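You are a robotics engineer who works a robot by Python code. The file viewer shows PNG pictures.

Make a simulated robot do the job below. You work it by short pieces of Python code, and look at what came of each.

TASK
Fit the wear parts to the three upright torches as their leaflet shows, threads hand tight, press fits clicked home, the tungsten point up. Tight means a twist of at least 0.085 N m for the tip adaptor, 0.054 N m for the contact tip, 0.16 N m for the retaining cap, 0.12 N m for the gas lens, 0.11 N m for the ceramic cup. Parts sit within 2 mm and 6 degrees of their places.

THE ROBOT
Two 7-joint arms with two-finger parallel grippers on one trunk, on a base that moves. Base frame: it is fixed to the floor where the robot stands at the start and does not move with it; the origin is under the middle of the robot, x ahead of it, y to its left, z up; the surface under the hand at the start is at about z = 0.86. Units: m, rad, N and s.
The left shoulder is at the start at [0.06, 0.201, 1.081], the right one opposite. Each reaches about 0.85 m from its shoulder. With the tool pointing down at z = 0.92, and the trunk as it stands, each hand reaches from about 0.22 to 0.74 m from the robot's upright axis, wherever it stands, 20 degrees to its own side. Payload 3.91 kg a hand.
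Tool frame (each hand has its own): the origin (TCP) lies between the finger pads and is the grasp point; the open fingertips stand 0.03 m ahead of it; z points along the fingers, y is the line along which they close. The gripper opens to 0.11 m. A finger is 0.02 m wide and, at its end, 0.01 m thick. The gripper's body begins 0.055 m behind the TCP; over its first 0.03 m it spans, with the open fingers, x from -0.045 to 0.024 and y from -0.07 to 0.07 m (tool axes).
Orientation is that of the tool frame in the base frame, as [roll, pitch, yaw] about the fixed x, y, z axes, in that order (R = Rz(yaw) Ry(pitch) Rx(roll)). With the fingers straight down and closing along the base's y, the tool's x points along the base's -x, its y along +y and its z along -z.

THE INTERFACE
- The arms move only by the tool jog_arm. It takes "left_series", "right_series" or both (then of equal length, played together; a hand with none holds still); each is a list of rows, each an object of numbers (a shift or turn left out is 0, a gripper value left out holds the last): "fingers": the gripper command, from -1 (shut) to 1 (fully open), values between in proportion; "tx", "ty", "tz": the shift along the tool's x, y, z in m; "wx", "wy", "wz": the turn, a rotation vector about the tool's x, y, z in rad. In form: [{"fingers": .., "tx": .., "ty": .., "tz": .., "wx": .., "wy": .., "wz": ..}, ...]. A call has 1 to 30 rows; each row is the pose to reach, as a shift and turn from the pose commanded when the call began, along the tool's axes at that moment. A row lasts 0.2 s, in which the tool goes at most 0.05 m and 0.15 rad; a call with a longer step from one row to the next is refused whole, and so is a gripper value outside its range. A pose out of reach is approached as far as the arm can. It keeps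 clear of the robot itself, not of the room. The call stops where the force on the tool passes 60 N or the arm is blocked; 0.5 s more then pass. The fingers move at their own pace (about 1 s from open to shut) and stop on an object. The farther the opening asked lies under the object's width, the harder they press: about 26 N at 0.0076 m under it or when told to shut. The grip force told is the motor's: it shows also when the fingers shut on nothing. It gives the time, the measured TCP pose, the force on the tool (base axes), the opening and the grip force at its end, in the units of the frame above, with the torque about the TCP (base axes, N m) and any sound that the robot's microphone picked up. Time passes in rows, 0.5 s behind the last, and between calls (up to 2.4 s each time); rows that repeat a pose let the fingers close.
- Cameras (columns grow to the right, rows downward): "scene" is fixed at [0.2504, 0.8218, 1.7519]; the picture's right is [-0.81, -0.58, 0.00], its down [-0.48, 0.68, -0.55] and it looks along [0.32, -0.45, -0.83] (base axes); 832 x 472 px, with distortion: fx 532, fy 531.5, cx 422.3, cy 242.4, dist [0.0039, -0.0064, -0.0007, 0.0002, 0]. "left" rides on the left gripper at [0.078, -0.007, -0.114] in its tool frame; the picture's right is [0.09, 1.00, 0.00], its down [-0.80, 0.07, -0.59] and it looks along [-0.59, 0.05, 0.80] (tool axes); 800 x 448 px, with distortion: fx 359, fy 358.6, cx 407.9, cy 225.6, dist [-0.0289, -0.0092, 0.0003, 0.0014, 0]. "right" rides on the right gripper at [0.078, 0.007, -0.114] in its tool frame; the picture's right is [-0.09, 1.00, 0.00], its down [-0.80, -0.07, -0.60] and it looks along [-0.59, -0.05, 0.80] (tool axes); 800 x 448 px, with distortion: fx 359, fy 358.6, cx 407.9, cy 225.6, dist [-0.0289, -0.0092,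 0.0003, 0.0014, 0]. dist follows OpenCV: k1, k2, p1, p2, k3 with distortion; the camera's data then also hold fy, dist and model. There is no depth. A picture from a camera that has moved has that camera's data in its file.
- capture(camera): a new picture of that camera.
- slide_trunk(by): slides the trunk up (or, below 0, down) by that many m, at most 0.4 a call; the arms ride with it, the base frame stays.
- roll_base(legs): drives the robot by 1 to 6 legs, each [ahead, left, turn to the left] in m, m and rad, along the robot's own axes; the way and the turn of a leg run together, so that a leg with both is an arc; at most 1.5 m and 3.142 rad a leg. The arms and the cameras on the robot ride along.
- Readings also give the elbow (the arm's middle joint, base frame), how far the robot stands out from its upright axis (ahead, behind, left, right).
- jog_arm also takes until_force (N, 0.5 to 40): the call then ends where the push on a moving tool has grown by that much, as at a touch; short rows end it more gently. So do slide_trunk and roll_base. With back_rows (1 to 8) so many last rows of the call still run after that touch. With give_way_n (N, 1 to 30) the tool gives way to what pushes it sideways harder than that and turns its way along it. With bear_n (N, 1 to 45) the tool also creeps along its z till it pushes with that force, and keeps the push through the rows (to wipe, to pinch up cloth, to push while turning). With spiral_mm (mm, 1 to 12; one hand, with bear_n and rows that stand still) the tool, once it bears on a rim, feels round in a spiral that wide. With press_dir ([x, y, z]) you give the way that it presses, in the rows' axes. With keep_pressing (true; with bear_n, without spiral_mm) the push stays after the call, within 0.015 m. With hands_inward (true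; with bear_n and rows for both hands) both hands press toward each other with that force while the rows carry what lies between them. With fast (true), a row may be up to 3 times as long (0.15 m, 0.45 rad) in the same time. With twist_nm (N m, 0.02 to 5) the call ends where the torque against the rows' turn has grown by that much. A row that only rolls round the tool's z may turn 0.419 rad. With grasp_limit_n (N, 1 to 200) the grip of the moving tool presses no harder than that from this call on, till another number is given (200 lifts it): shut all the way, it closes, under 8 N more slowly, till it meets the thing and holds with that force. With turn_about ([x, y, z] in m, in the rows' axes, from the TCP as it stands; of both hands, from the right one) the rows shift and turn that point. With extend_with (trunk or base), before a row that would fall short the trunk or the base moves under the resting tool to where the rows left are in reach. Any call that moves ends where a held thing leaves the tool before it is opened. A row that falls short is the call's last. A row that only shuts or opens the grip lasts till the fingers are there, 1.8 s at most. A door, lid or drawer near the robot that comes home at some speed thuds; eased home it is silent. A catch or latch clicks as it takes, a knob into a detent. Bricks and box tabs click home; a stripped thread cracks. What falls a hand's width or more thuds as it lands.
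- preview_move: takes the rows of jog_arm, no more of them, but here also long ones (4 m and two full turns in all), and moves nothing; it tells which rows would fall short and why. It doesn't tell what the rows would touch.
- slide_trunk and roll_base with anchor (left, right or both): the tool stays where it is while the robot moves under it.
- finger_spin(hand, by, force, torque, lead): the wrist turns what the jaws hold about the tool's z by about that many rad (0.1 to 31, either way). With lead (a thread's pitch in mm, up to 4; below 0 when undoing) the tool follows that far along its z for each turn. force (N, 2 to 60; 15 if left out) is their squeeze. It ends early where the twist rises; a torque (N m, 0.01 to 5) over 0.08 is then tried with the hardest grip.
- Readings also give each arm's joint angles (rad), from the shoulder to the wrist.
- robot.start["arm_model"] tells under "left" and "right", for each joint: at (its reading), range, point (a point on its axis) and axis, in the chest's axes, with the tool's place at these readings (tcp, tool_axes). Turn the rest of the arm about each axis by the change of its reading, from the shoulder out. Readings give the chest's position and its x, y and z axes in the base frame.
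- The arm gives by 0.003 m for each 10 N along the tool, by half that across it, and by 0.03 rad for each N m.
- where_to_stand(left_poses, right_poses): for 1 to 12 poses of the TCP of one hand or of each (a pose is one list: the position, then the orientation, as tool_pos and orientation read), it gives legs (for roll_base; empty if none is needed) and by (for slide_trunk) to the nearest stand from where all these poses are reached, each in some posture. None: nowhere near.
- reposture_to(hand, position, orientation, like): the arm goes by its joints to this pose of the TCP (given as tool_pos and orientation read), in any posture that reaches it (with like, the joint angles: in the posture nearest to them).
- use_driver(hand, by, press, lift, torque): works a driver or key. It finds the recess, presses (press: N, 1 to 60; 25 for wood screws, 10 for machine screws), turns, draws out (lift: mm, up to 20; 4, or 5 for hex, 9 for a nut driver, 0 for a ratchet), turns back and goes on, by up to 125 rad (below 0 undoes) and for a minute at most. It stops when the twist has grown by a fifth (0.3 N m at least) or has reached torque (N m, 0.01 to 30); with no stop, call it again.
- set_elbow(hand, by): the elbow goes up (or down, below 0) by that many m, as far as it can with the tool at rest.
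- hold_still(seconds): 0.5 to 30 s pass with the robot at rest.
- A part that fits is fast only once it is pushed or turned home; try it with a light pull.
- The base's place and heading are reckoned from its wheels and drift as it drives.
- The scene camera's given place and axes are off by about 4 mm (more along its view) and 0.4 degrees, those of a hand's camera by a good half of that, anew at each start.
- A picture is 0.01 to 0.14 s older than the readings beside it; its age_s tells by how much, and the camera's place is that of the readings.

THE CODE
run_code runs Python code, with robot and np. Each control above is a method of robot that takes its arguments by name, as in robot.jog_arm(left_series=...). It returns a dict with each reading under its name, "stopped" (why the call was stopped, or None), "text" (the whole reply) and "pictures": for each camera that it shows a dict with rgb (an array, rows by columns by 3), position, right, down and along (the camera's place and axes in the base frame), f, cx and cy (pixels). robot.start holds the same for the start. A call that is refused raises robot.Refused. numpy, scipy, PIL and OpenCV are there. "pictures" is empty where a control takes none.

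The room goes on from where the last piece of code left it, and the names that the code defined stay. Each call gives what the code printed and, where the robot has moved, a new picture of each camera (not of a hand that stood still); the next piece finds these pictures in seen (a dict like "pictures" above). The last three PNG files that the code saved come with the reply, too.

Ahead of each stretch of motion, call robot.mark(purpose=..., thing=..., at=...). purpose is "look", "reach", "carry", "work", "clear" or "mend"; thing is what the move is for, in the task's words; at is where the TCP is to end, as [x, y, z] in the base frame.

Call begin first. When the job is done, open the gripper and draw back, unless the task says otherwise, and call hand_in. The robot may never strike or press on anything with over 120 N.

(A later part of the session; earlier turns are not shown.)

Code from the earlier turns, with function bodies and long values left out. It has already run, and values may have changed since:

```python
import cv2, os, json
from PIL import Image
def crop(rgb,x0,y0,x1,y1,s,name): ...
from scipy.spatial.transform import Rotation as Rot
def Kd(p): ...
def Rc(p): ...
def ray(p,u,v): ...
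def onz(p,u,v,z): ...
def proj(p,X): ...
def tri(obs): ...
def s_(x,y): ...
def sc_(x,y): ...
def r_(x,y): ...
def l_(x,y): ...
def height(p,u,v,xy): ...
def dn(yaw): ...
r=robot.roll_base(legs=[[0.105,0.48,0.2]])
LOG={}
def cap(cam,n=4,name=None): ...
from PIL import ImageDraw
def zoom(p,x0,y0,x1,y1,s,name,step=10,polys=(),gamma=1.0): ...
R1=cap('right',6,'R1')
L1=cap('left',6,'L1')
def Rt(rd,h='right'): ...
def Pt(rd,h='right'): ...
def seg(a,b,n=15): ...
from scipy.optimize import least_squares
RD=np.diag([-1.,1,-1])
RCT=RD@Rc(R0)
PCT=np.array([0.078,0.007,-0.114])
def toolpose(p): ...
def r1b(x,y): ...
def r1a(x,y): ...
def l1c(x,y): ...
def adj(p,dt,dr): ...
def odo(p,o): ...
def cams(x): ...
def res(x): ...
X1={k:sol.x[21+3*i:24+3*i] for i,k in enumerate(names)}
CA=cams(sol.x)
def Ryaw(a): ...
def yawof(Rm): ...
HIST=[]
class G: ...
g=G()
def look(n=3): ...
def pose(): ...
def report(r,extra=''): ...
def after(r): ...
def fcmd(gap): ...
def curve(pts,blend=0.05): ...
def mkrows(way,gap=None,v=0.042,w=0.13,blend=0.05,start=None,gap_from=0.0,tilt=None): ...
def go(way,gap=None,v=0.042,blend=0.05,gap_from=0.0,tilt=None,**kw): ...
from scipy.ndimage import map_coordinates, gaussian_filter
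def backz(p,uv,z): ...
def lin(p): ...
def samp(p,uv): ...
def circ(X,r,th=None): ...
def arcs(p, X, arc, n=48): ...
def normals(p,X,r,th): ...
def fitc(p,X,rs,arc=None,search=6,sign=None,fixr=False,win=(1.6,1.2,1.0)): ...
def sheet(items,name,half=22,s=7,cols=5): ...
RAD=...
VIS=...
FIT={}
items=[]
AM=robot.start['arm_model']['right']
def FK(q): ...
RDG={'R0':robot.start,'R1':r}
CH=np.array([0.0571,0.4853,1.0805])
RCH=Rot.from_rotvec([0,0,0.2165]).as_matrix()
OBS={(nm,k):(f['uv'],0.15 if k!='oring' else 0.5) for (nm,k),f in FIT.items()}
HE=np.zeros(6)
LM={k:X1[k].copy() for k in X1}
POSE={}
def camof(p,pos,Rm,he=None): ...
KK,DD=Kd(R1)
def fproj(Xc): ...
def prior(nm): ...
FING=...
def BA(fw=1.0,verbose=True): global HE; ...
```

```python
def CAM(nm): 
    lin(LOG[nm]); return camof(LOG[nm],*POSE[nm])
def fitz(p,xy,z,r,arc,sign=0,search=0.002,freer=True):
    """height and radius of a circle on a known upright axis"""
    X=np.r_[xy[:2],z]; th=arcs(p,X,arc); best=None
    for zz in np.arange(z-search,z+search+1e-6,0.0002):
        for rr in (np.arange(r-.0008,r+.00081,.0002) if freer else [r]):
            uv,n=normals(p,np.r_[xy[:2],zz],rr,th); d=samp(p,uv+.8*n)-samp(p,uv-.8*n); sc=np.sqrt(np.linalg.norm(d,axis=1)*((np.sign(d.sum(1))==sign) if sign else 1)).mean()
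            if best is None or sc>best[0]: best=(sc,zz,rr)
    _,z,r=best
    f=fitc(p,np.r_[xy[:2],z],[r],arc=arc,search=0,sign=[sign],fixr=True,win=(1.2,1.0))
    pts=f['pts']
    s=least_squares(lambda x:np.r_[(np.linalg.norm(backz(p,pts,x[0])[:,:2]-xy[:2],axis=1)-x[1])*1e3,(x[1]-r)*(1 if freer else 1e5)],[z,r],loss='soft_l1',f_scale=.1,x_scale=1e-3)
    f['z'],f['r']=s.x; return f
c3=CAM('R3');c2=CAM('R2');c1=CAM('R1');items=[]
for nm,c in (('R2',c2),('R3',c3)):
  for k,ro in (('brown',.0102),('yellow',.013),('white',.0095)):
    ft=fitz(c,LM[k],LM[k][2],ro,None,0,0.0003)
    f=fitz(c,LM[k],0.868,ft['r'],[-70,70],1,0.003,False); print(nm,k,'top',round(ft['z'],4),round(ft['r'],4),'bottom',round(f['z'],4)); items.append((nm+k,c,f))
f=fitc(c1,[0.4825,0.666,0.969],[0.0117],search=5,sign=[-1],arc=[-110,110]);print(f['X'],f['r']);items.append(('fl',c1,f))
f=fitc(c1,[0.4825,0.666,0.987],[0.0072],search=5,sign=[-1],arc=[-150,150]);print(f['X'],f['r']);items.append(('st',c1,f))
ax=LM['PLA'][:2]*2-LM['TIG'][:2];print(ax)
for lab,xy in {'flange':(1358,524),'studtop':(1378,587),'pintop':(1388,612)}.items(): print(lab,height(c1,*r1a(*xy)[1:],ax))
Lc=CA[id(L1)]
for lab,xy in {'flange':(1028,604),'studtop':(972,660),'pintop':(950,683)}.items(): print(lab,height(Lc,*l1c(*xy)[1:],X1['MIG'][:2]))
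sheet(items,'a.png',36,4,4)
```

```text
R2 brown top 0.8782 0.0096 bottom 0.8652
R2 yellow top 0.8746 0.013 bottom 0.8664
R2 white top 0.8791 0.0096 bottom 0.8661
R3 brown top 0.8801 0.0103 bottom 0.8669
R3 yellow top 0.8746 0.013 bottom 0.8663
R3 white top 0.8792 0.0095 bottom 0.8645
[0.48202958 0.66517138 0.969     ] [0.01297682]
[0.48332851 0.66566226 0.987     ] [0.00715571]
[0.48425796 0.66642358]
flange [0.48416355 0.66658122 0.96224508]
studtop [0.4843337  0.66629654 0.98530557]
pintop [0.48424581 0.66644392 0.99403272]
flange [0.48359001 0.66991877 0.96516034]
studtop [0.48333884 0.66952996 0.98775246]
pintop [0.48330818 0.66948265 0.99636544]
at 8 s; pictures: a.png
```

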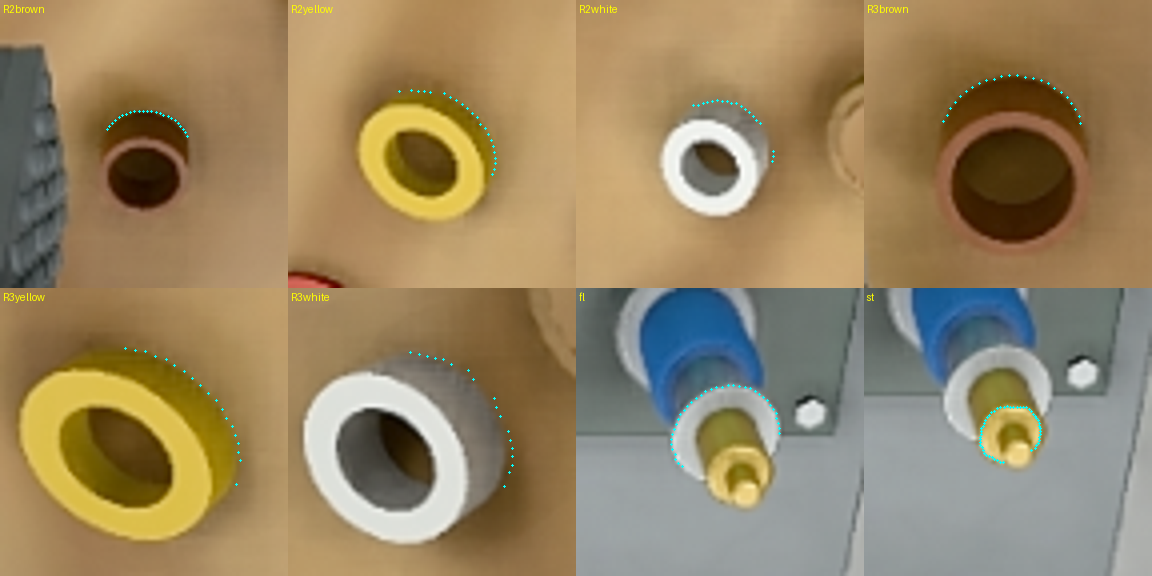

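```python
GONE={'oring_'}; USE=['yellow','white','brown','lens','swirl','shield','mnoz','cap','pink','TIG','PLA','collet','oring']
def gmask(gap,held=0):
    m=np.zeros((448,800),np.uint8); c=camof(R1,np.zeros(3),np.eye(3))
    cv2.fillPoly(m,[np.int32([[178,277],[660,246],[712,325],[800,448],[70,448],[128,340]])],1)
    for s in (-1,1):
        B=np.array([[x,s*(gap/2+y),z] for x,z,t in ((.0105,.031,.008),(-.0105,.031,.008),(.012,.015,.012),(-.012,.015,.012),(.015,-.04,.018),(-.015,-.04,.018)) for y in (0,t)])
        cv2.fillConvexPoly(m,cv2.convexHull(np.int32(proj(c,B))),1)
    if held:
        B=np.r_[circ([0,0,0.03+held],gap/2+.003),circ([0,0,-0.03],gap/2+.003)]; cv2.fillConvexPoly(m,cv2.convexHull(np.int32(proj(c,B))),1)
    return m
g.held=0; g.pred=None
def localize(nm,verbose=True):
    p=LOG[nm]; lin(p); p0,Rm0=prior(nm); c=camof(p,p0,Rm0); m=gmask(RDG[nm]['right_finger_gap'],g.held); got=[]
    for k in USE:
        if k in GONE: continue
        if ((LM[k]-c['position'])@c['along'])<0.08: continue
        xc=(LM[k]-c['position'])@Rc(c)
        if abs(xc[0]/xc[2])>1.3 or abs(xc[1]/xc[2])>0.8: continue
        uv=np.int32(proj(c,circ(LM[k],max(RAD[k][0])+.0005)).round())
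        if uv.min()<2 or uv[:,0].max()>797 or uv[:,1].max()>445 or m[uv[:,1],uv[:,0]].any(): continue
        f=fitc(c,LM[k],RAD[k][0],sign=RAD[k][1],search=5)
        if f is None or f['n']<44*len(RAD[k][0]) or f['rms']>0.5*f['d']+0.02 or np.abs(f['r']-RAD[k][0]).max()>0.00035: continue
        OBS[nm,k]=(f['uv'],0.15 if k!='oring' else 0.5); got.append(k)
    def un(x): return p0+x[:3],Rot.from_rotvec(x[3:]).as_matrix()@Rm0
    def res(x):
        o=[x/np.array([.0004]*3+[.0014]*3)]; c=camof(p,*un(x))
        for k in got: o.append((proj(c,LM[k])[0]-OBS[nm,k][0])/(OBS[nm,k][1]+0.15))
        return np.concatenate(o)
    s=least_squares(res,np.zeros(6),x_scale=1e-3,loss='soft_l1',f_scale=2); POSE[nm]=un(s.x)
    if verbose: print('   loc',got,np.round(s.x*1e3,1),'res',np.round(np.abs(s.fun[6:]).max()*.3,2) if got else '')
def pose(): return POSE[g.p['name']]
def after(r):
    g.r=r; look(); nm=g.p['name']; RDG[nm]={k:v for k,v in r.items() if k!='pictures'}; HIST.append((nm,RDG[nm])); localize(nm); report(r); return r
def report(r,extra=''):
    p,Rm=pose(); tilt=Rot.from_matrix(Rm@Ryaw(yawof(Rm)).T).as_rotvec()
    print(g.p.get('name'),'t',r['time'],'pos',np.round(p,4),'yaw %.3f'%yawof(Rm),'tilt',np.round(tilt[:2],4),'F',r['right_contact_force'],'T',r['right_torque'],'gap',r['right_finger_gap'],'grip',r['right_gripper_force'],'q7',r['right_joint angles'][6],'stopped',r['stopped'],extra)
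    known=('time','left_','right_tool','right_ori','right_contact_force:','right_torque','right_finger','right_grip','right_joint a','right_elbow','right joints','trunk','robot x','stands','chest')
    for l in r['text'].split('\n'):
        if not l.startswith(known): print('   >',l)
def C(): return CAM(g.p['name'])
def intool(X): p,Rm=pose(); return (np.array(X)-p)@Rm
def view(name='a.png',box=(320,60,500,240),s=6,polys=(),gamma=0.8): zoom(g.p,*box,s,name,20,polys,gamma)
ZB=0.8665
b=LM['brown']
go([[b[0],b[1],0.925],[b[0],b[1],ZB+0.005+0.03]],v=0.02,blend=0.01)
f=fitc(C(),b,RAD['brown'][0],sign=[1]); print('in tool',np.round(intool(f['X'])*1e3,2),f['r'])
view(polys=[f['pts']])
```

```text
loc ['yellow', 'white', 'brown', 'oring'] [-0.9 -0.1 -0.2 -0.2 -0.1 -0.6] res 0.24
R4 t 9.5 pos [0.6315 0.1542 0.902 ] yaw -1.204 tilt [0.0025 0.0013] F [0.6, -0.2, 0.0] T [0.01, 0.01, 0.01] gap 0.034 grip 0.0 q7 0.901 stopped None 
   err mm [-0.44 -1.68  0.54] rows 4
in tool [ 1.36  1.12 22.17] [0.00834846]
at 9 s; pictures: scene, right, a.png
```

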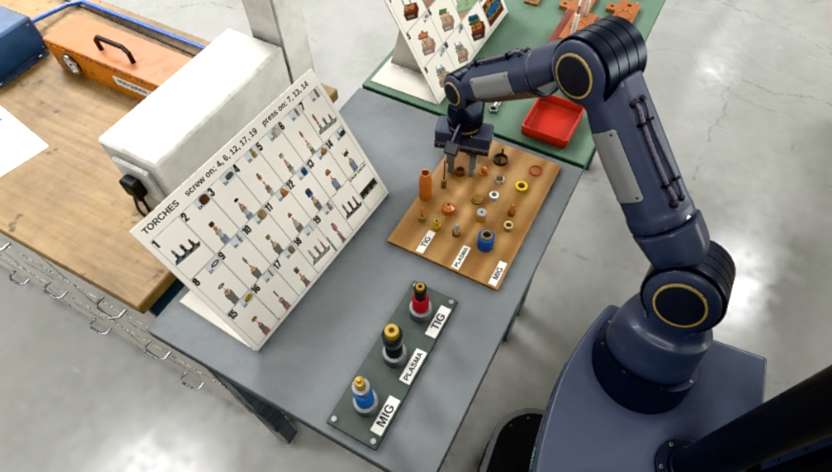

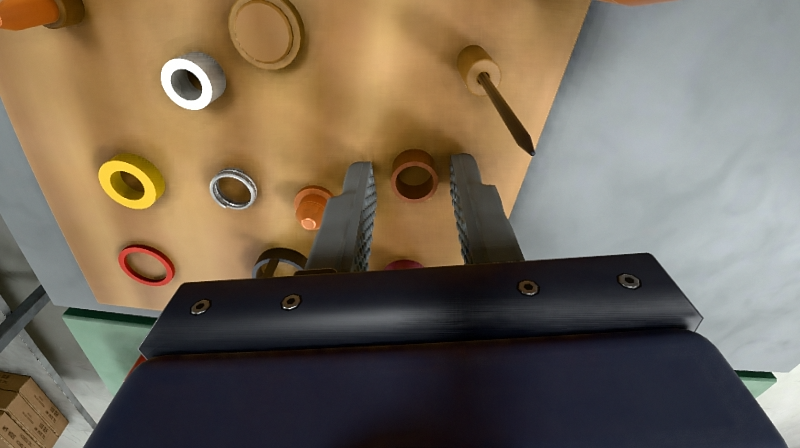

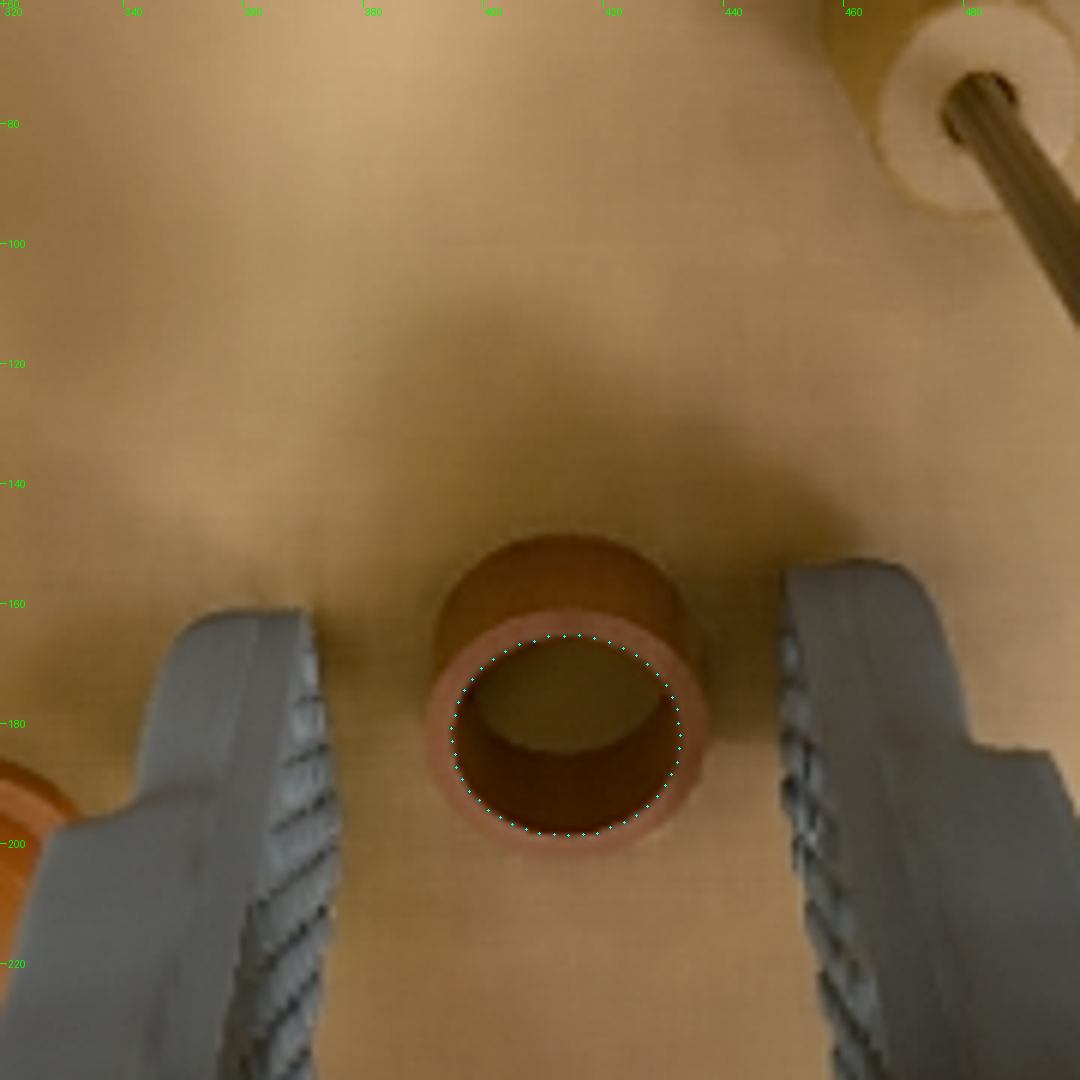

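```python
def close(dx=0,dy=0,dz=0,force=10,n=1):
    row=dict(tx=float(dx),ty=float(dy),tz=float(dz))
    rows=[dict(row,fingers=-1.0)] if not (dx or dy or dz) else [dict(row),dict(row,fingers=-1.0)]
    rows+=[dict(rows[-1])]*n
    return after(robot.jog_arm(right_series=rows,grasp_limit_n=force))
GONE.add('brown'); g.held=0.006
close(0.0013,0.0011)
def held(z_tool,rs,sign,arc=None,search=6,x0=(0,0),fixr=False):
    """fit a rim of the held part that lies at tool z"""
    c=camof(g.p,np.zeros(3),RD); lin(g.p); c['_lin']=g.p['_lin']
    f=fitc(c,[-x0[0],x0[1],-z_tool],rs,arc=arc,search=search,sign=sign,fixr=fixr); f['t']=RD@f['X']; print('   held',np.round(f['t']*1e3,2),'r',np.round(f['r']*1e3,2),'rms',round(f['rms'],2),f['n']); return f
zt=pose()[0][2]-LM['brown'][2]
f=held(zt,[.00835],[1]); view(polys=[f['pts']])
```

```text
loc ['yellow', 'white', 'oring'] [ 0.4  0.3 -0.3 -0.1 -0.3 -0.5] res 0.11
R5 t 11.1 pos [0.6314 0.1567 0.9027] yaw -1.205 tilt [-0.0043  0.0002] F [0.5, 0.3, 1.2] T [-0.02, -0.01, 0.02] gap 0.0201 grip 9.7 q7 0.911 stopped None 
   > right_mean force: [0.1, 0.03, 1.29]
   held [-0.47  0.1  22.84] r [8.34] rms 0.04 44
at 11 s; pictures: scene, right, a.png
```

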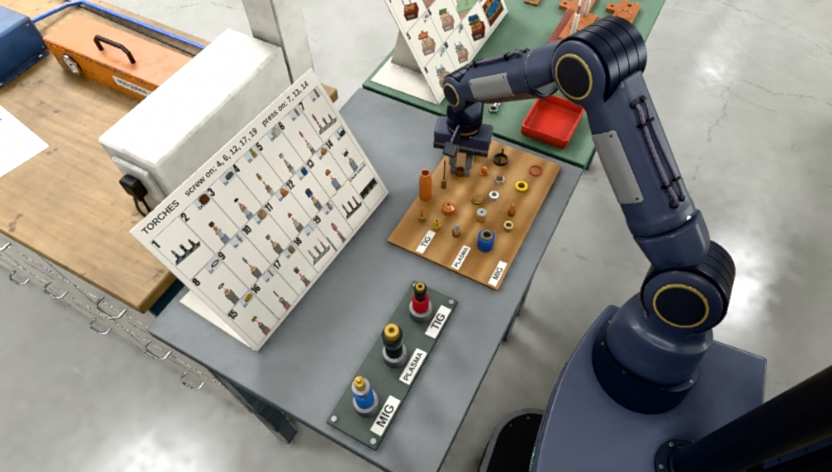

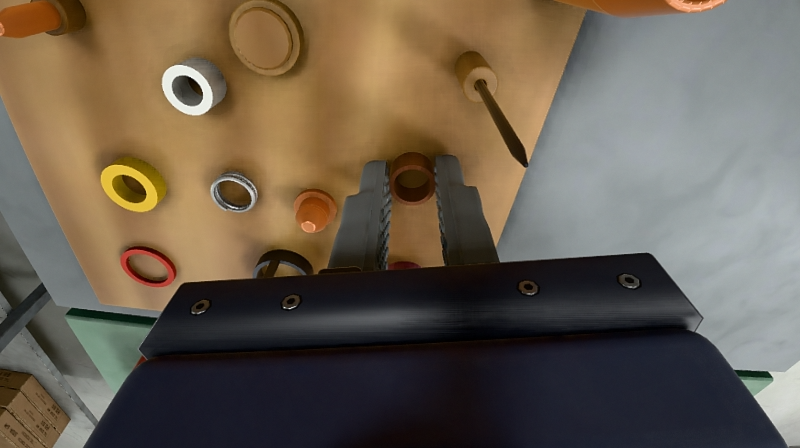

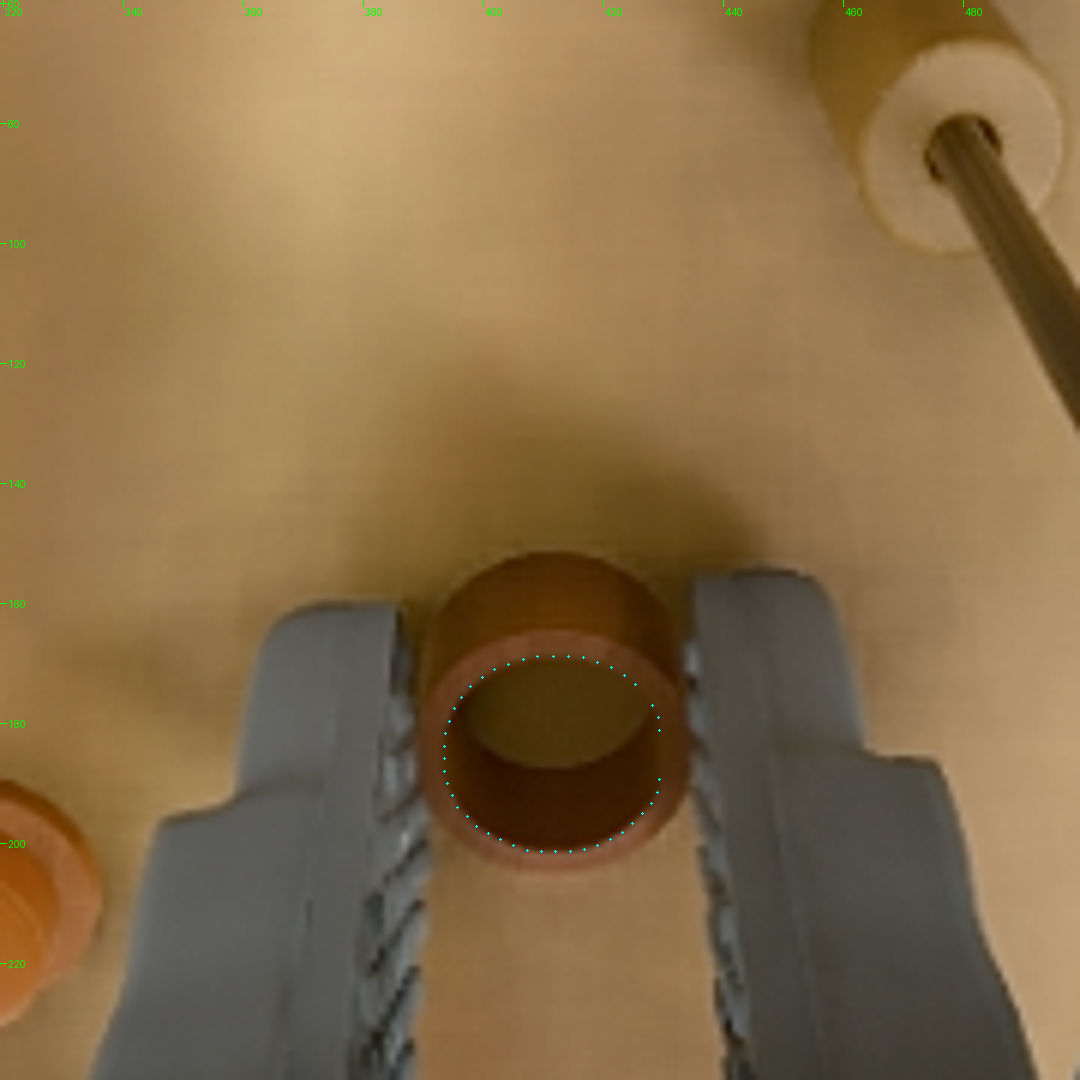

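```python
def fkcmp(nms):
    for nm in nms:
        rd=RDG[nm];p,Rm=FK(rd['right_joint angles']);p=CH+RCH@p;Rm=RCH@Rm;pp,Rp=POSE[nm]
        print(nm,rd['right_joint angles'],'FK-pose',np.round((p-pp)*1e3,1),np.round(Rot.from_matrix(Rm@Rp.T).as_rotvec()*1e3,1),rd['trunk travel left (down, up)'],rd['chest position'])
fkcmp(['R1','R2','R3','R4','R5'])
MIG=np.array([0.4842,0.6664]);zb=pose()[0][2]-ZB
way=[[0.6314,0.1567,1.03,-1.2],[0.56,0.40,1.07,-0.7],[MIG[0],MIG[1],1.075,-0.3],[MIG[0],MIG[1],0.995+0.012+zb,-0.3]]
rows=mkrows(way,blend=[0.04,0.1,0.03]);print(len(rows),robot.preview_move(right_series=rows)['text'])
robot.mark(purpose='carry',thing='brown insulator ring onto the MIG torch',at=[MIG[0],MIG[1],0.964+zb])
go(way,blend=[0.04,0.1,0.03])
f=held(zt,[.00835],[1]); view(polys=[f['pts']],box=(320,20,500,220))
L2=cap('left',4,'L2');zoom(L2,130,110,270,250,7,'b.png',20)
```

```text
R1 [-0.766, 0.459, 0.026, 1.422, -0.255, 1.518, 0.84] FK-pose [-1.3 -4.2  0.9] [ 1.7 -0.2 -3. ] [-0.525, 0.065] [0.0571, 0.4882, 1.0808]
R2 [-0.096, 0.375, -0.417, 1.562, -0.208, 1.143, 0.806] FK-pose [-2.5 -2.   0.3] [ 0.7 -0.8  1.6] [-0.525, 0.065] [0.058, 0.4865, 1.0799]
R3 [0.148, 0.651, -0.475, 1.398, -0.024, 0.974, 0.922] FK-pose [-2.7 -2.   0.7] [ 2.1 -1.5 -0.2] [-0.525, 0.065] [0.0583, 0.4864, 1.0799]
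R4 [0.192, 0.717, -0.459, 1.414, -0.003, 0.885, 0.901] FK-pose [-2.2 -1.5  0.9] [ 2.5 -2.9 -0.6] [-0.525, 0.065] [0.0584, 0.4863, 1.0799]
R5 [0.18, 0.716, -0.464, 1.419, -0.009, 0.881, 0.911] FK-pose [-1.8 -1.4  1.2] [ 2.6 -3.2  1.3] [-0.525, 0.065] [0.0582, 0.4864, 1.0799]
18 every row is in reach
   loc ['white', 'lens', 'swirl', 'shield', 'TIG', 'PLA'] [ 0.1 -1.1  0.3  3.6 -0.7  1.4] res 0.52
R6 t 15.8 pos [0.4814 0.6643 1.044 ] yaw -0.297 tilt [ 0.0042 -0.0017] F [0.7, 0.9, -0.1] T [-0.01, -0.02, -0.01] gap 0.0201 grip 10.2 q7 1.276 stopped None 
   err mm [-2.85 -2.11  0.8 ] rows 18
   held [-0.54  0.09 22.84] r [8.29] rms 0.05 31
at 16 s; pictures: scene, right, a.png, b.png
```

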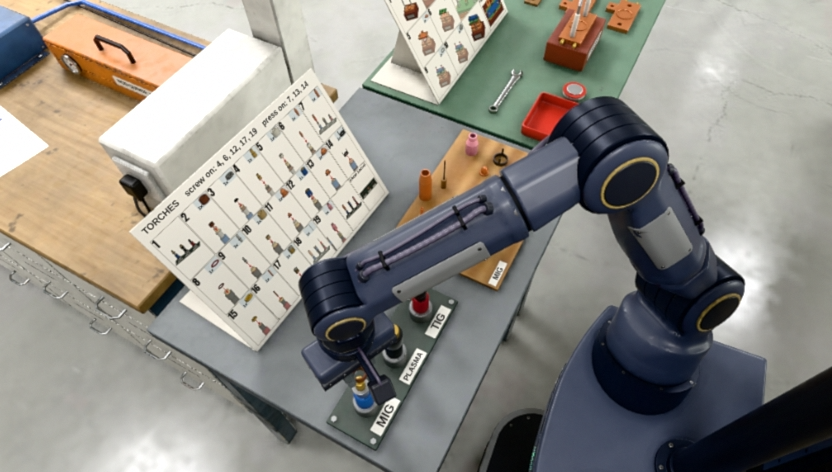

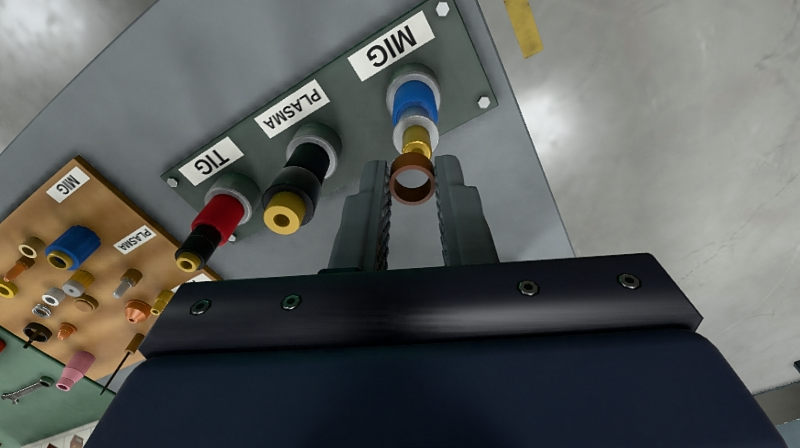

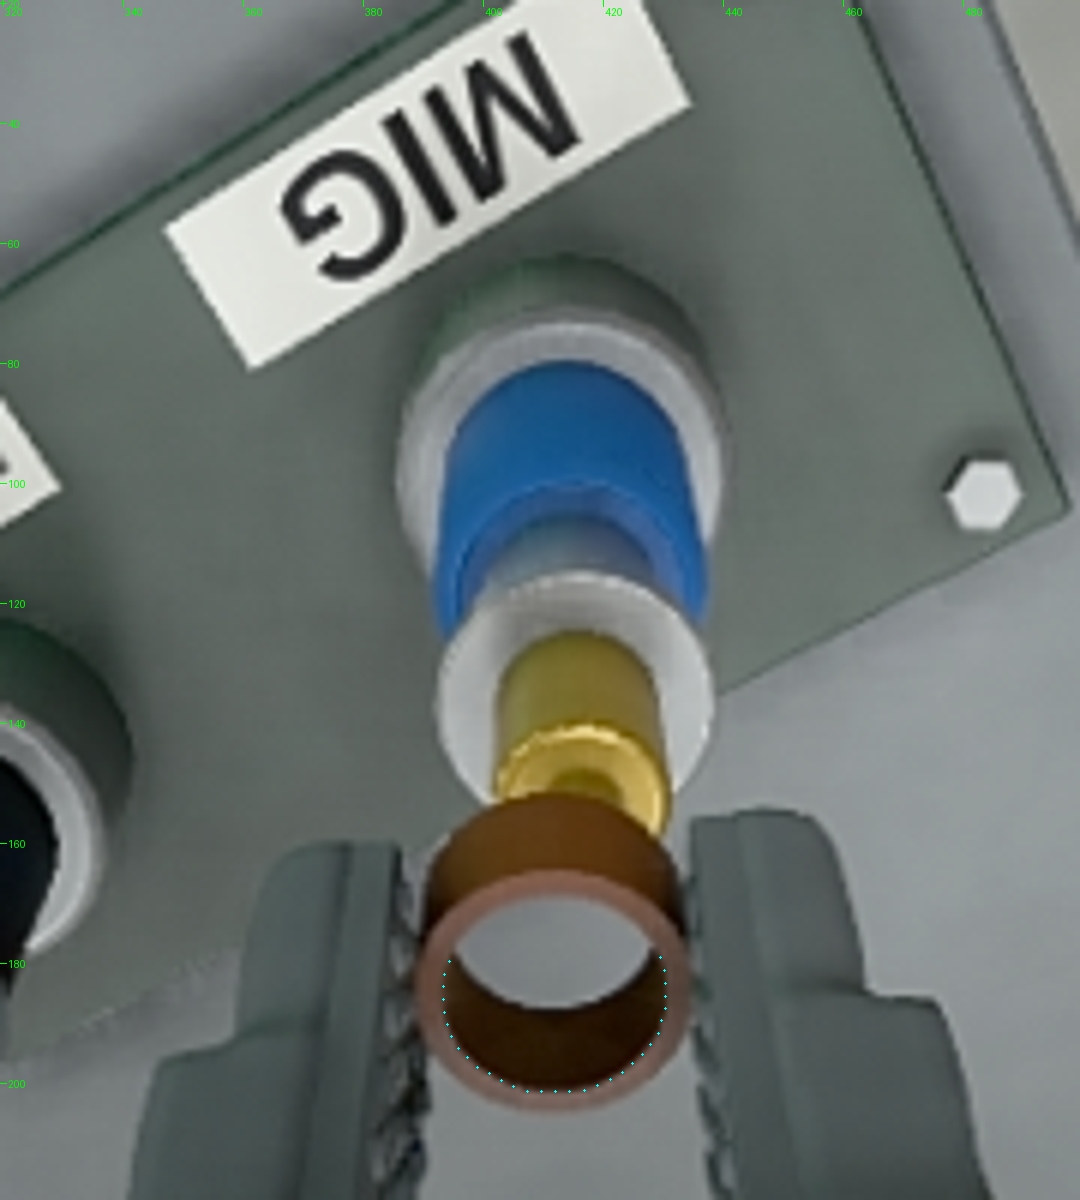

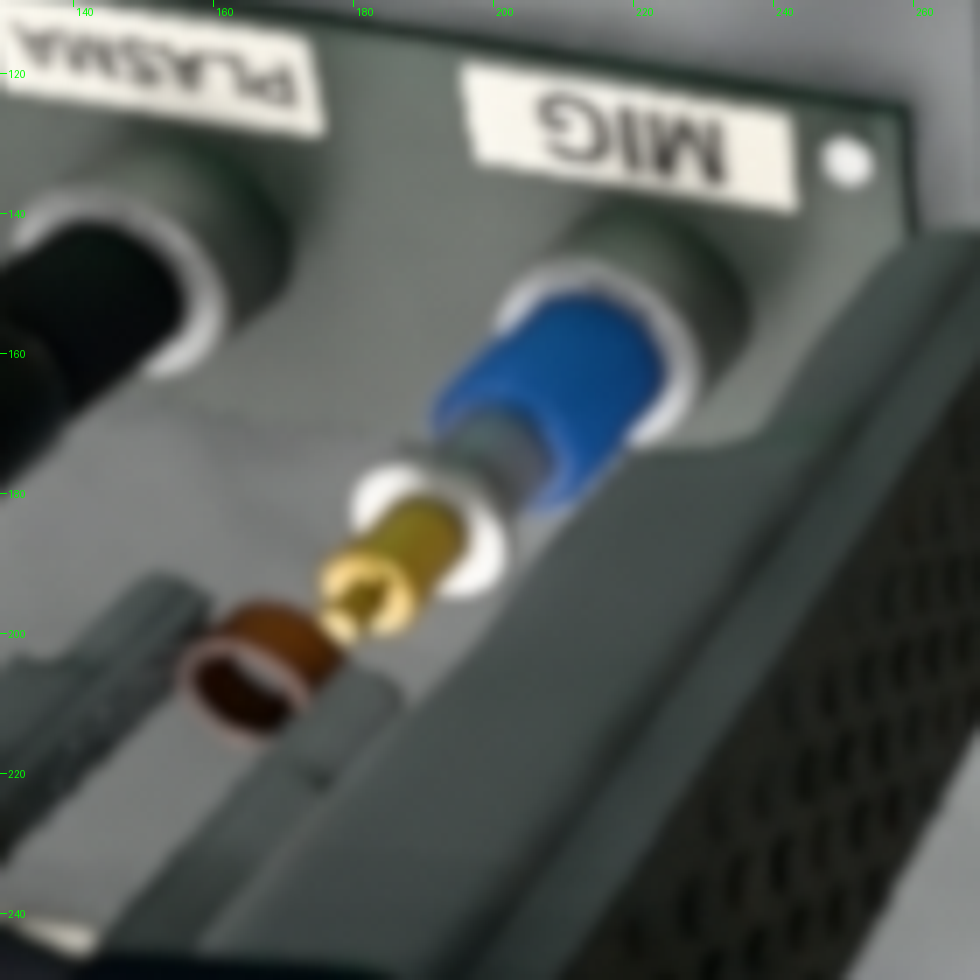

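```python
def fitquad(p,Q,search=5):
    Q=np.array(Q); K,d=Kd(p); uvq=proj(p,Q); off=np.zeros(2)
    def edge(a,b,n=24):
        t=np.linspace(.12,.88,n)[:,None]; X=a+(b-a)*t; uv=proj(p,X); tg=proj(p,X+(b-a)*.01)-uv; nn=np.c_[tg[:,1],-tg[:,0]]; nn/=np.linalg.norm(nn,axis=1)[:,None]
        nn*=np.sign(((uv-proj(p,Q.mean(0)))*nn).sum(1))[:,None]; return uv,nn
    E=[edge(Q[i],Q[(i+1)%4]) for i in range(4)]
    gr=np.arange(-search,search+.1,.5); D=np.stack(np.meshgrid(gr,gr),-1).reshape(-1,2); sc=0
    for uv,n in E:
        q=uv[None]+D[:,None]; sc=sc+np.clip((samp(p,q-1.0*n)-samp(p,q+1.0*n))[...,2],0,None).mean(1)
    off=D[np.argmax(sc)]; lines=[]; t=np.arange(-2.2,2.21,.1); allp=[]; worst=0
    for uv,n in E:
        q=(uv+off)[:,None]+t[None,:,None]*n[:,None]; G_=np.clip((samp(p,q-.6*n[:,None])-samp(p,q+.6*n[:,None]))[...,2],0,None); mx=G_.max(1); W=np.clip(G_-.6*mx[:,None],0,None)+1e-9
        pts=(uv+off+((W*t).sum(1)/W.sum(1))[:,None]*n)[mx>0.6*np.median(mx)+5]
        if len(pts)<15: return None
        x=cv2.undistortPoints(pts.reshape(-1,1,2),K,d).reshape(-1,2); l=cv2.fitLine(np.float32(x*359),cv2.DIST_HUBER,0.15,.001,.001).ravel()
        L=np.array([l[1],-l[0],(l[0]*l[3]-l[1]*l[2])/359]); lines.append(L); allp.append(pts); worst=max(worst,np.median(np.abs(np.c_[x,np.ones(len(x))]@L))*359)
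    out=[]
    for i in range(4):
        h=np.cross(lines[i-1],lines[i]); out.append(h/h[2])
    return dict(uvs=fproj(np.array(out)),pts=np.concatenate(allp),worst=worst,uv=fproj(np.array(out)).mean(0))
c1=CAM('R1')
LAB={'lT':([(149,92),(482,90),(493,197),(168,198)],r1a,.8685),'lP':([(641,89),(981,89),(978,197),(651,197)],r1a,.8685),'lM':([(1140,89),(1478,91),(1463,199),(1134,198)],r1a,.8685),
'bM':([(841,79),(1138,70),(1164,160),(875,173)],r1b,.8668),'bP':([(995,505),(1267,500),(1289,575),(1022,579)],r1b,.8668),'bT':([(1127,853),(1374,853),(1394,917),(1149,918)],r1b,.8668)}
for k,(q,fn,z) in LAB.items():
    Q=backz(c1,[fn(*a)[1:] for a in q],z)
    for i in range(4): LM[k+str(i)]=Q[i]
def quads(nm,c,search=5,held=0):
    m=gmask(RDG[nm]['right_finger_gap'],held); got=[];it=[]
    for k in LAB:
        Q=np.array([LM[k+str(i)] for i in range(4)]); xc=(Q-c['position'])@Rc(c)
        if xc[:,2].min()<.08 or np.abs(xc[:,0]/xc[:,2]).max()>1.3 or np.abs(xc[:,1]/xc[:,2]).max()>.8: continue
        uv=np.int32(proj(c,Q).round())
        if uv.min()<3 or uv[:,0].max()>796 or uv[:,1].max()>444 or m[uv[:,1],uv[:,0]].any(): continue
        f=fitquad(c,Q,search)
        if f is None or f['worst']>0.13: continue
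        dd=f['uvs']-proj(c,Q)
        if np.abs(dd-dd.mean(0)).max()>1.5: continue
        for i in range(4): OBS[nm,k+str(i)]=(f['uvs'][i],0.25); got.append(k+str(i))
        it.append((nm+k,c,f))
    return got,it
items=[]
for nm in ['R0','R1','R6']:
    got,it=quads(nm,CAM(nm),6); items+=it; print(nm,[a[0] for a in it])
c6=CAM('R6')
f=fitc(c6,[MIG[0],MIG[1],0.964],[0.0132],search=6,sign=[-1],arc=[-125,-30,30,125]);print(f['X'],f['r']);items.append(('fl',c6,f));OBS['R6','flange']=(f['uv'],.2)
f=fitc(c1,[MIG[0],MIG[1],0.964],[0.0132],search=6,sign=[-1],arc=[-115,-30,30,115]);print(f['X'],f['r']);items.append(('fl',c1,f));OBS['R1','flange']=(f['uv'],.2)
LM['flange']=np.r_[MIG,0.964]
BA()
sheet(items,'a.png',50,3,5)
```

```text
R0 ['R0bM']
R1 ['R1lT', 'R1lP', 'R1bM', 'R1bP', 'R1bT']
R6 ['R6lT', 'R6lP', 'R6lM', 'R6bM', 'R6bP']
[0.48395734 0.66636799 0.964     ] [0.01309816]
[0.48418582 0.6664488  0.964     ] [0.01318674]
HE [ 1.4  -1.54 -1.91  0.21  0.65  0.37] +- [0.46 0.24 0.86 1.26 1.66 1.24] fg [0.51 0.74 0.09] rms px 0.051 fing [-0.  -0.3 -0.1  0.3 -0.1 -0.2  0.  -0.2  0.2  0.2  0.   0.3]
dp rms [0.38 0.19 0.22 0.7  0.47 0.41] outliers []
R0 [ 1.86  0.98  0.1   0.15 -0.38  1.52]
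R1 [-0.13  0.05  0.28 -1.48  0.98  0.24]
R2 [ 0.03 -0.23 -0.14 -0.34 -0.13  0.38]
R3 [ 0.14  0.14  0.32  0.2  -0.   -0.59]
R4 [-0.78 -0.08 -0.12 -0.02 -0.11 -0.37]
R5 [ 0.43  0.3  -0.22 -0.16 -0.29 -0.27]
R6 [ 0.13 -0.17 -0.12  0.77 -0.49  0.49]
PLA [0.4964 0.5726 0.9793] [0.5 0.3 1. ]
TIG [0.5083 0.4782 0.9695] [0.4 0.4 1. ]
bM0 [0.432  0.2958 0.8667] [0.4 0.4 1. ]
bM1 [0.425  0.3514 0.8665] [0.4 0.4 1. ]
bM2 [0.4399 0.3536 0.8669] [0.4 0.4 1. ]
bM3 [0.447  0.2979 0.8667] [0.4 0.4 1. ]
bP0 [0.5095 0.3056 0.8666] [0.5 0.8 1.1]
bP1 [0.5027 0.3613 0.8669] [0.5 0.7 1.2]
bP2 [0.5174 0.3634 0.867 ] [0.5 0.7 1.2]
bP3 [0.5244 0.3076 0.8668] [0.5 0.8 1.2]
bT0 [0.5866 0.3157 0.8669] [4.4 4.8 7.7]
bT1 [0.58   0.3711 0.867 ] [4.5 4.  8. ]
bT2 [0.5954 0.3729 0.8669] [4.7 3.9 7.9]
bT3 [0.6024 0.3172 0.8666] [4.6 4.7 7.6]
brown [0.632  0.1559 0.8802] [0.3 0.5 1.1]
cap [0.4894 0.2848 0.9064] [0.3 0.4 1. ]
collet [0.6294 0.3049 0.9036] [3.5 0.5 9.4]
flange [0.4844 0.667  0.9626] [0.6 0.4 1.3]
lM0 [0.4425 0.6298 0.8683] [1.3 2.2 9.7]
lM1 [0.4345 0.693  0.8685] [ 1.1  0.4 10. ]
lM2 [0.4543 0.6956 0.8684] [1.7 0.4 9.9]
lM3 [0.4623 0.6323 0.8682] [1.9 2.1 9.6]
lP0 [0.4546 0.5352 0.8671] [0.5 0.5 1.3]
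lP1 [0.4467 0.5986 0.8662] [0.6 0.4 1.5]
lP2 [0.4667 0.6009 0.8657] [0.6 0.4 1.5]
lP3 [0.4748 0.5373 0.8662] [0.6 0.5 1.3]
lT0 [0.4669 0.4401 0.8661] [0.5 0.6 1.2]
lT1 [0.4587 0.5037 0.8658] [0.5 0.5 1.3]
lT2 [0.4785 0.5068 0.8666] [0.5 0.5 1.3]
lT3 [0.4865 0.4434 0.867 ] [0.5 0.6 1.2]
lens [0.5309 0.2338 0.8905] [0.3 0.4 1. ]
mnoz [0.6574 0.2511 0.9432] [0.5 0.5 1.1]
oring [0.5011 0.056  0.8703] [0.5 0.7 1.1]
pink [0.6461 0.0882 0.9174] [4.4 7.1 5.5]
shield [0.598  0.2533 0.8859] [0.3 0.4 1. ]
swirl [0.4732 0.2234 0.8806] [0.3 0.4 1. ]
white [0.5372 0.1729 0.8797] [0.3 0.4 1. ]
yellow [0.5038 0.1154 0.8749] [0.4 0.5 1. ]
at 16 s; pictures: a.png
```

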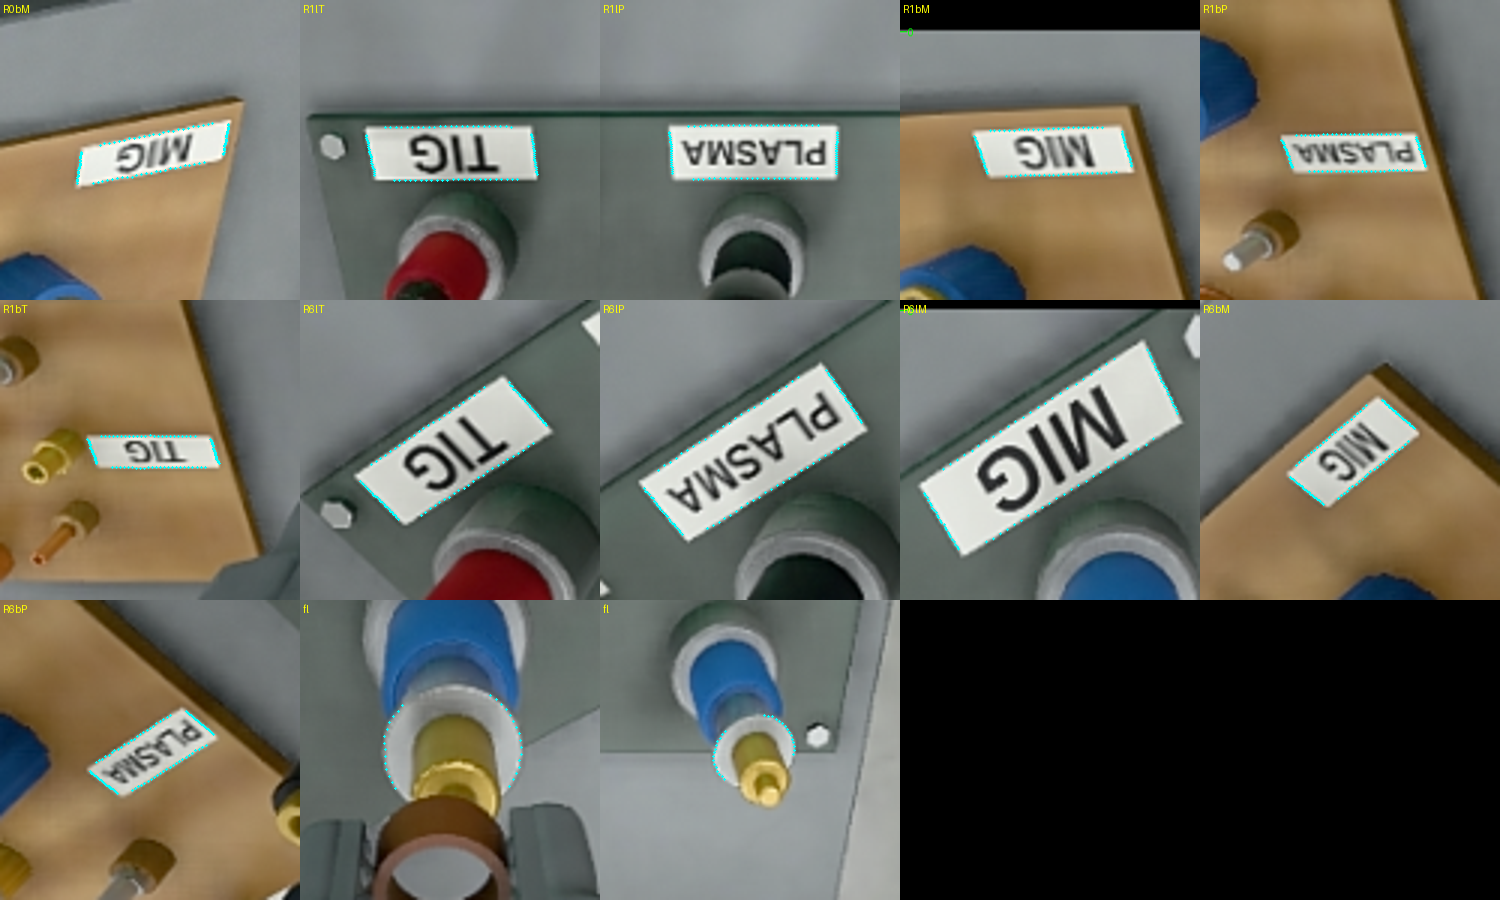

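```python
for k in LAB:
    if k[0]=='l':
        Q=backz(CAM('R6'),[OBS['R6',k+str(i)][0] for i in range(4)],0.8663) if k=='lM' else None
        if Q is not None:
            for i in range(4): LM[k+str(i)]=Q[i]
def localize(nm,verbose=True):
    p=LOG[nm]; lin(p); p0,Rm0=prior(nm); c=camof(p,p0,Rm0); m=gmask(RDG[nm]['right_finger_gap'],g.held); got=[]
    for k in USE:
        if k in GONE: continue
        xc=(LM[k]-c['position'])@Rc(c)
        if xc[2]<.08 or abs(xc[0]/xc[2])>1.3 or abs(xc[1]/xc[2])>0.8: continue
        uv=np.int32(proj(c,circ(LM[k],max(RAD[k][0])+.0005)).round())
        if uv.min()<2 or uv[:,0].max()>797 or uv[:,1].max()>445 or m[uv[:,1],uv[:,0]].any(): continue
        f=fitc(c,LM[k],RAD[k][0],sign=RAD[k][1],search=5)
        if f is None or f['n']<44*len(RAD[k][0]) or f['rms']>0.5*f['d']+0.02 or np.abs(f['r']-RAD[k][0]).max()>0.00035: continue
        OBS[nm,k]=(f['uv'],0.15 if k!='oring' else 0.5); got.append(k)
    got+=quads(nm,c,5,g.held)[0]
    def un(x): return p0+x[:3],Rot.from_rotvec(x[3:]).as_matrix()@Rm0
    Xs=np.array([LM[k] for k in got]).reshape(-1,3);UV=np.array([OBS[nm,k][0] for k in got]).reshape(-1,2);SG=np.array([OBS[nm,k][1]+.05 for k in got])
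    def res(x):
        o=[x/np.array([.0004]*3+[.0014]*3)]
        if got: o.append(((proj(camof(p,*un(x)),Xs)-UV)/SG[:,None]).ravel())
        return np.concatenate(o)
    s=least_squares(res,np.zeros(6),x_scale=1e-3,loss='soft_l1',f_scale=2); POSE[nm]=un(s.x)
    if verbose: print('   loc',[k for k in got if k[-1] not in '123'],np.round(s.x*1e3,1),'res',np.round(np.abs(s.fun[6:]).max(),1) if got else '')
AX={'M':np.array([0.4844,0.6670]),'P':np.array([0.4964,0.5726]),'T':np.array([0.5083,0.4782])}
zt=POSE['R5'][0][2]-LM['brown'][2]
f=held(zt,[.00835],[1],arc=[70,290]); g.tip=np.r_[f['t'][:2],zt+0.0135]   # middle of the part's lower end, tool frame
def tipw(): p,Rm=pose(); return p+Rm@g.tip
def off(ax): 
    e=tipw(); print('   lower end z %.4f'%e[2],'off mm',np.round((e[:2]-AX[ax])*1e3,2)); return e[:2]-AX[ax]
def tcpfor(xy,z,yaw=None):
    yaw=yawof(pose()[1]) if yaw is None else yaw
    return np.r_[np.r_[xy[:2],z]-Ryaw(yaw)@g.tip,yaw]
off('M')
go([tcpfor(AX['M'],1.000),tcpfor(AX['M'],0.9895)],v=0.012,blend=0.004)
off('M'); view(box=(340,80,480,220),s=7)
```

```text
held [-0.48  0.04 22.59] r [8.3] rms 0.05 37
   lower end z 1.0075 off mm [-2.51 -1.84]
   loc ['white', 'lens', 'swirl', 'shield', 'PLA', 'lT0', 'lP0', 'lM0', 'bM0', 'bP0'] [-0.3  0.  -0.   1.2 -0.2  0.4] res 0.7
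R7 t 16.7 pos [0.4843 0.6679 1.026 ] yaw -0.298 tilt [ 0.0003 -0.0003] F [0.6, -1.2, -0.7] T [-0.01, -0.02, -0.02] gap 0.0201 grip 10.2 q7 1.274 stopped None 
   err mm [0.34 0.78 0.36] rows 3
   lower end z 0.9899 off mm [0.35 0.79]
at 17 s; pictures: scene, right, a.png
```

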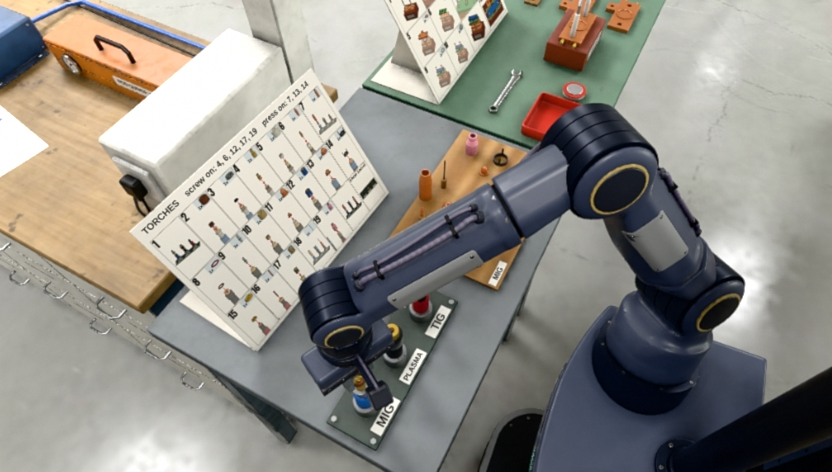

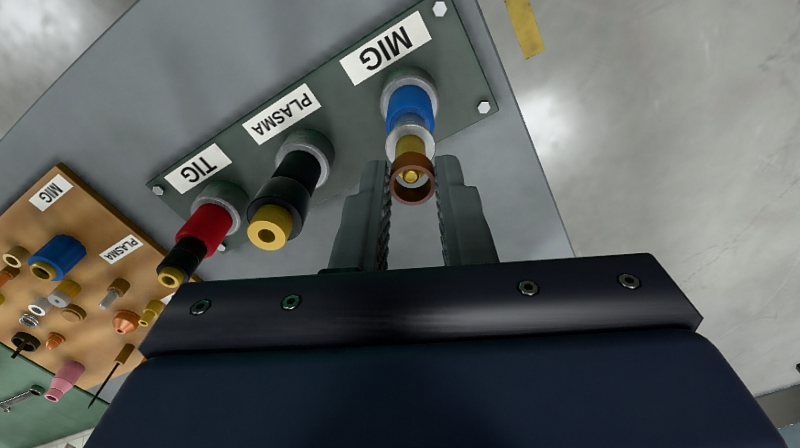

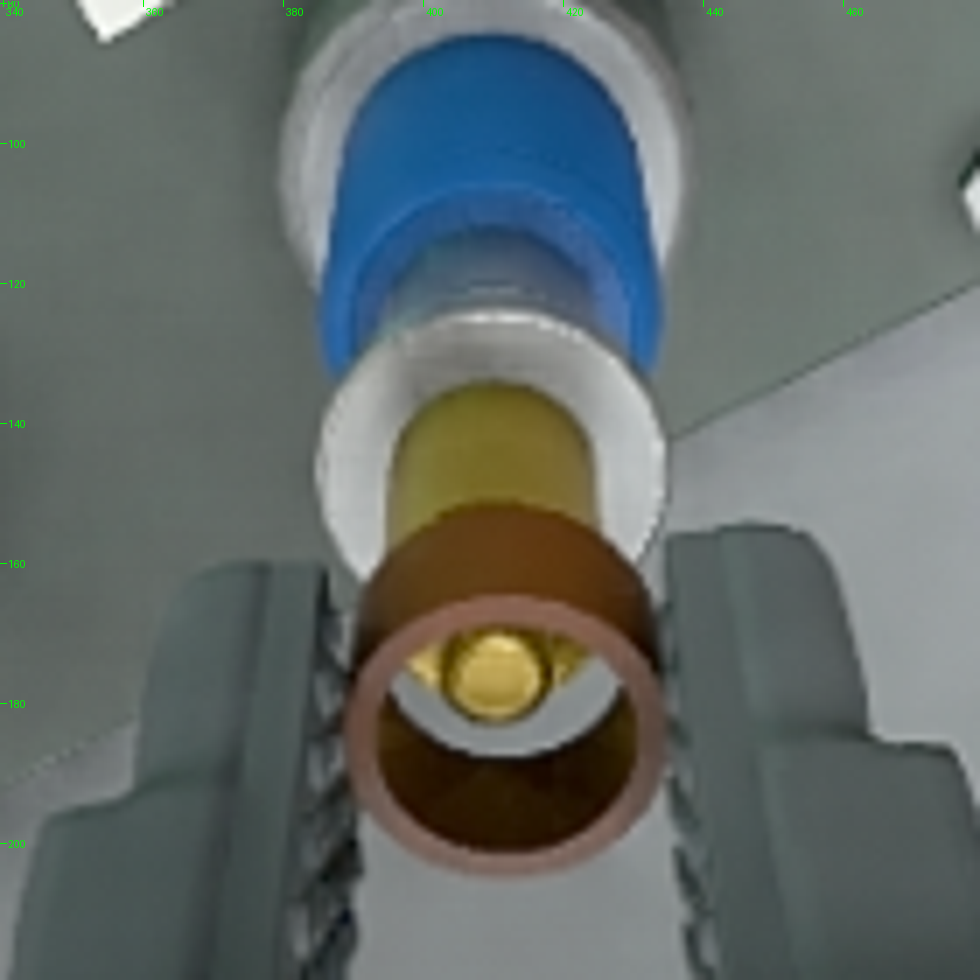

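```python
def lower(ax,z,until=3.0,step=0.004,slow=0.005,gain=1.0,corr=None,**kw):
    p,Rm=pose(); e=tipw(); lat=np.r_[(AX[ax]-e[:2])*gain if corr is None else corr,0]; D=e[2]-z
    ds=[];d=0
    while d<D-1e-6:
        st=0.0015 if (D-d<=slow+1e-6 or not ds) else min(step,max(D-slow-d,0.0015))
        d=min(D,d+st); ds.append(d)
    assert len(ds)<=30,len(ds)
    rows=[dict(zip(('tx','ty','tz'),map(float,Rm.T@(lat-[0,0,d])))) for d in ds]
    r=after(robot.jog_arm(right_series=rows,until_force=until,**kw)); off(ax); return r
lower('M',0.9605,gain=0.8)
view(box=(340,100,480,230),s=7)
L2=cap('left',4,'L2');zoom(L2,150,130,250,230,8,'b.png',20)
```

```text
loc ['white', 'lens', 'shield', 'lT0', 'lP0', 'lM0', 'bM0', 'bP0'] [-0.2  0.1  0.1 -0.1  0.4  0.2] res 0.9
R8 t 19.4 pos [0.4838 0.6678 0.9994] yaw -0.298 tilt [-0.0004 -0.0009] F [-0.3, -1.2, -0.9] T [-0.04, 0.0, 0.03] gap 0.0201 grip 10.1 q7 1.278 stopped stopped in row 11 (right hand): the force on the tool changed by as much as was asked; the commanded pose now lies on the row's line, as far along as the tool got 
   > stopped in row 11 (right hand): the force on the tool changed by as much as was asked; the commanded pose now lies on the row's line, as far along as the tool got
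   lower end z 0.9633 off mm [-0.1   0.65]
at 19 s; pictures: scene, right, a.png, b.png
```

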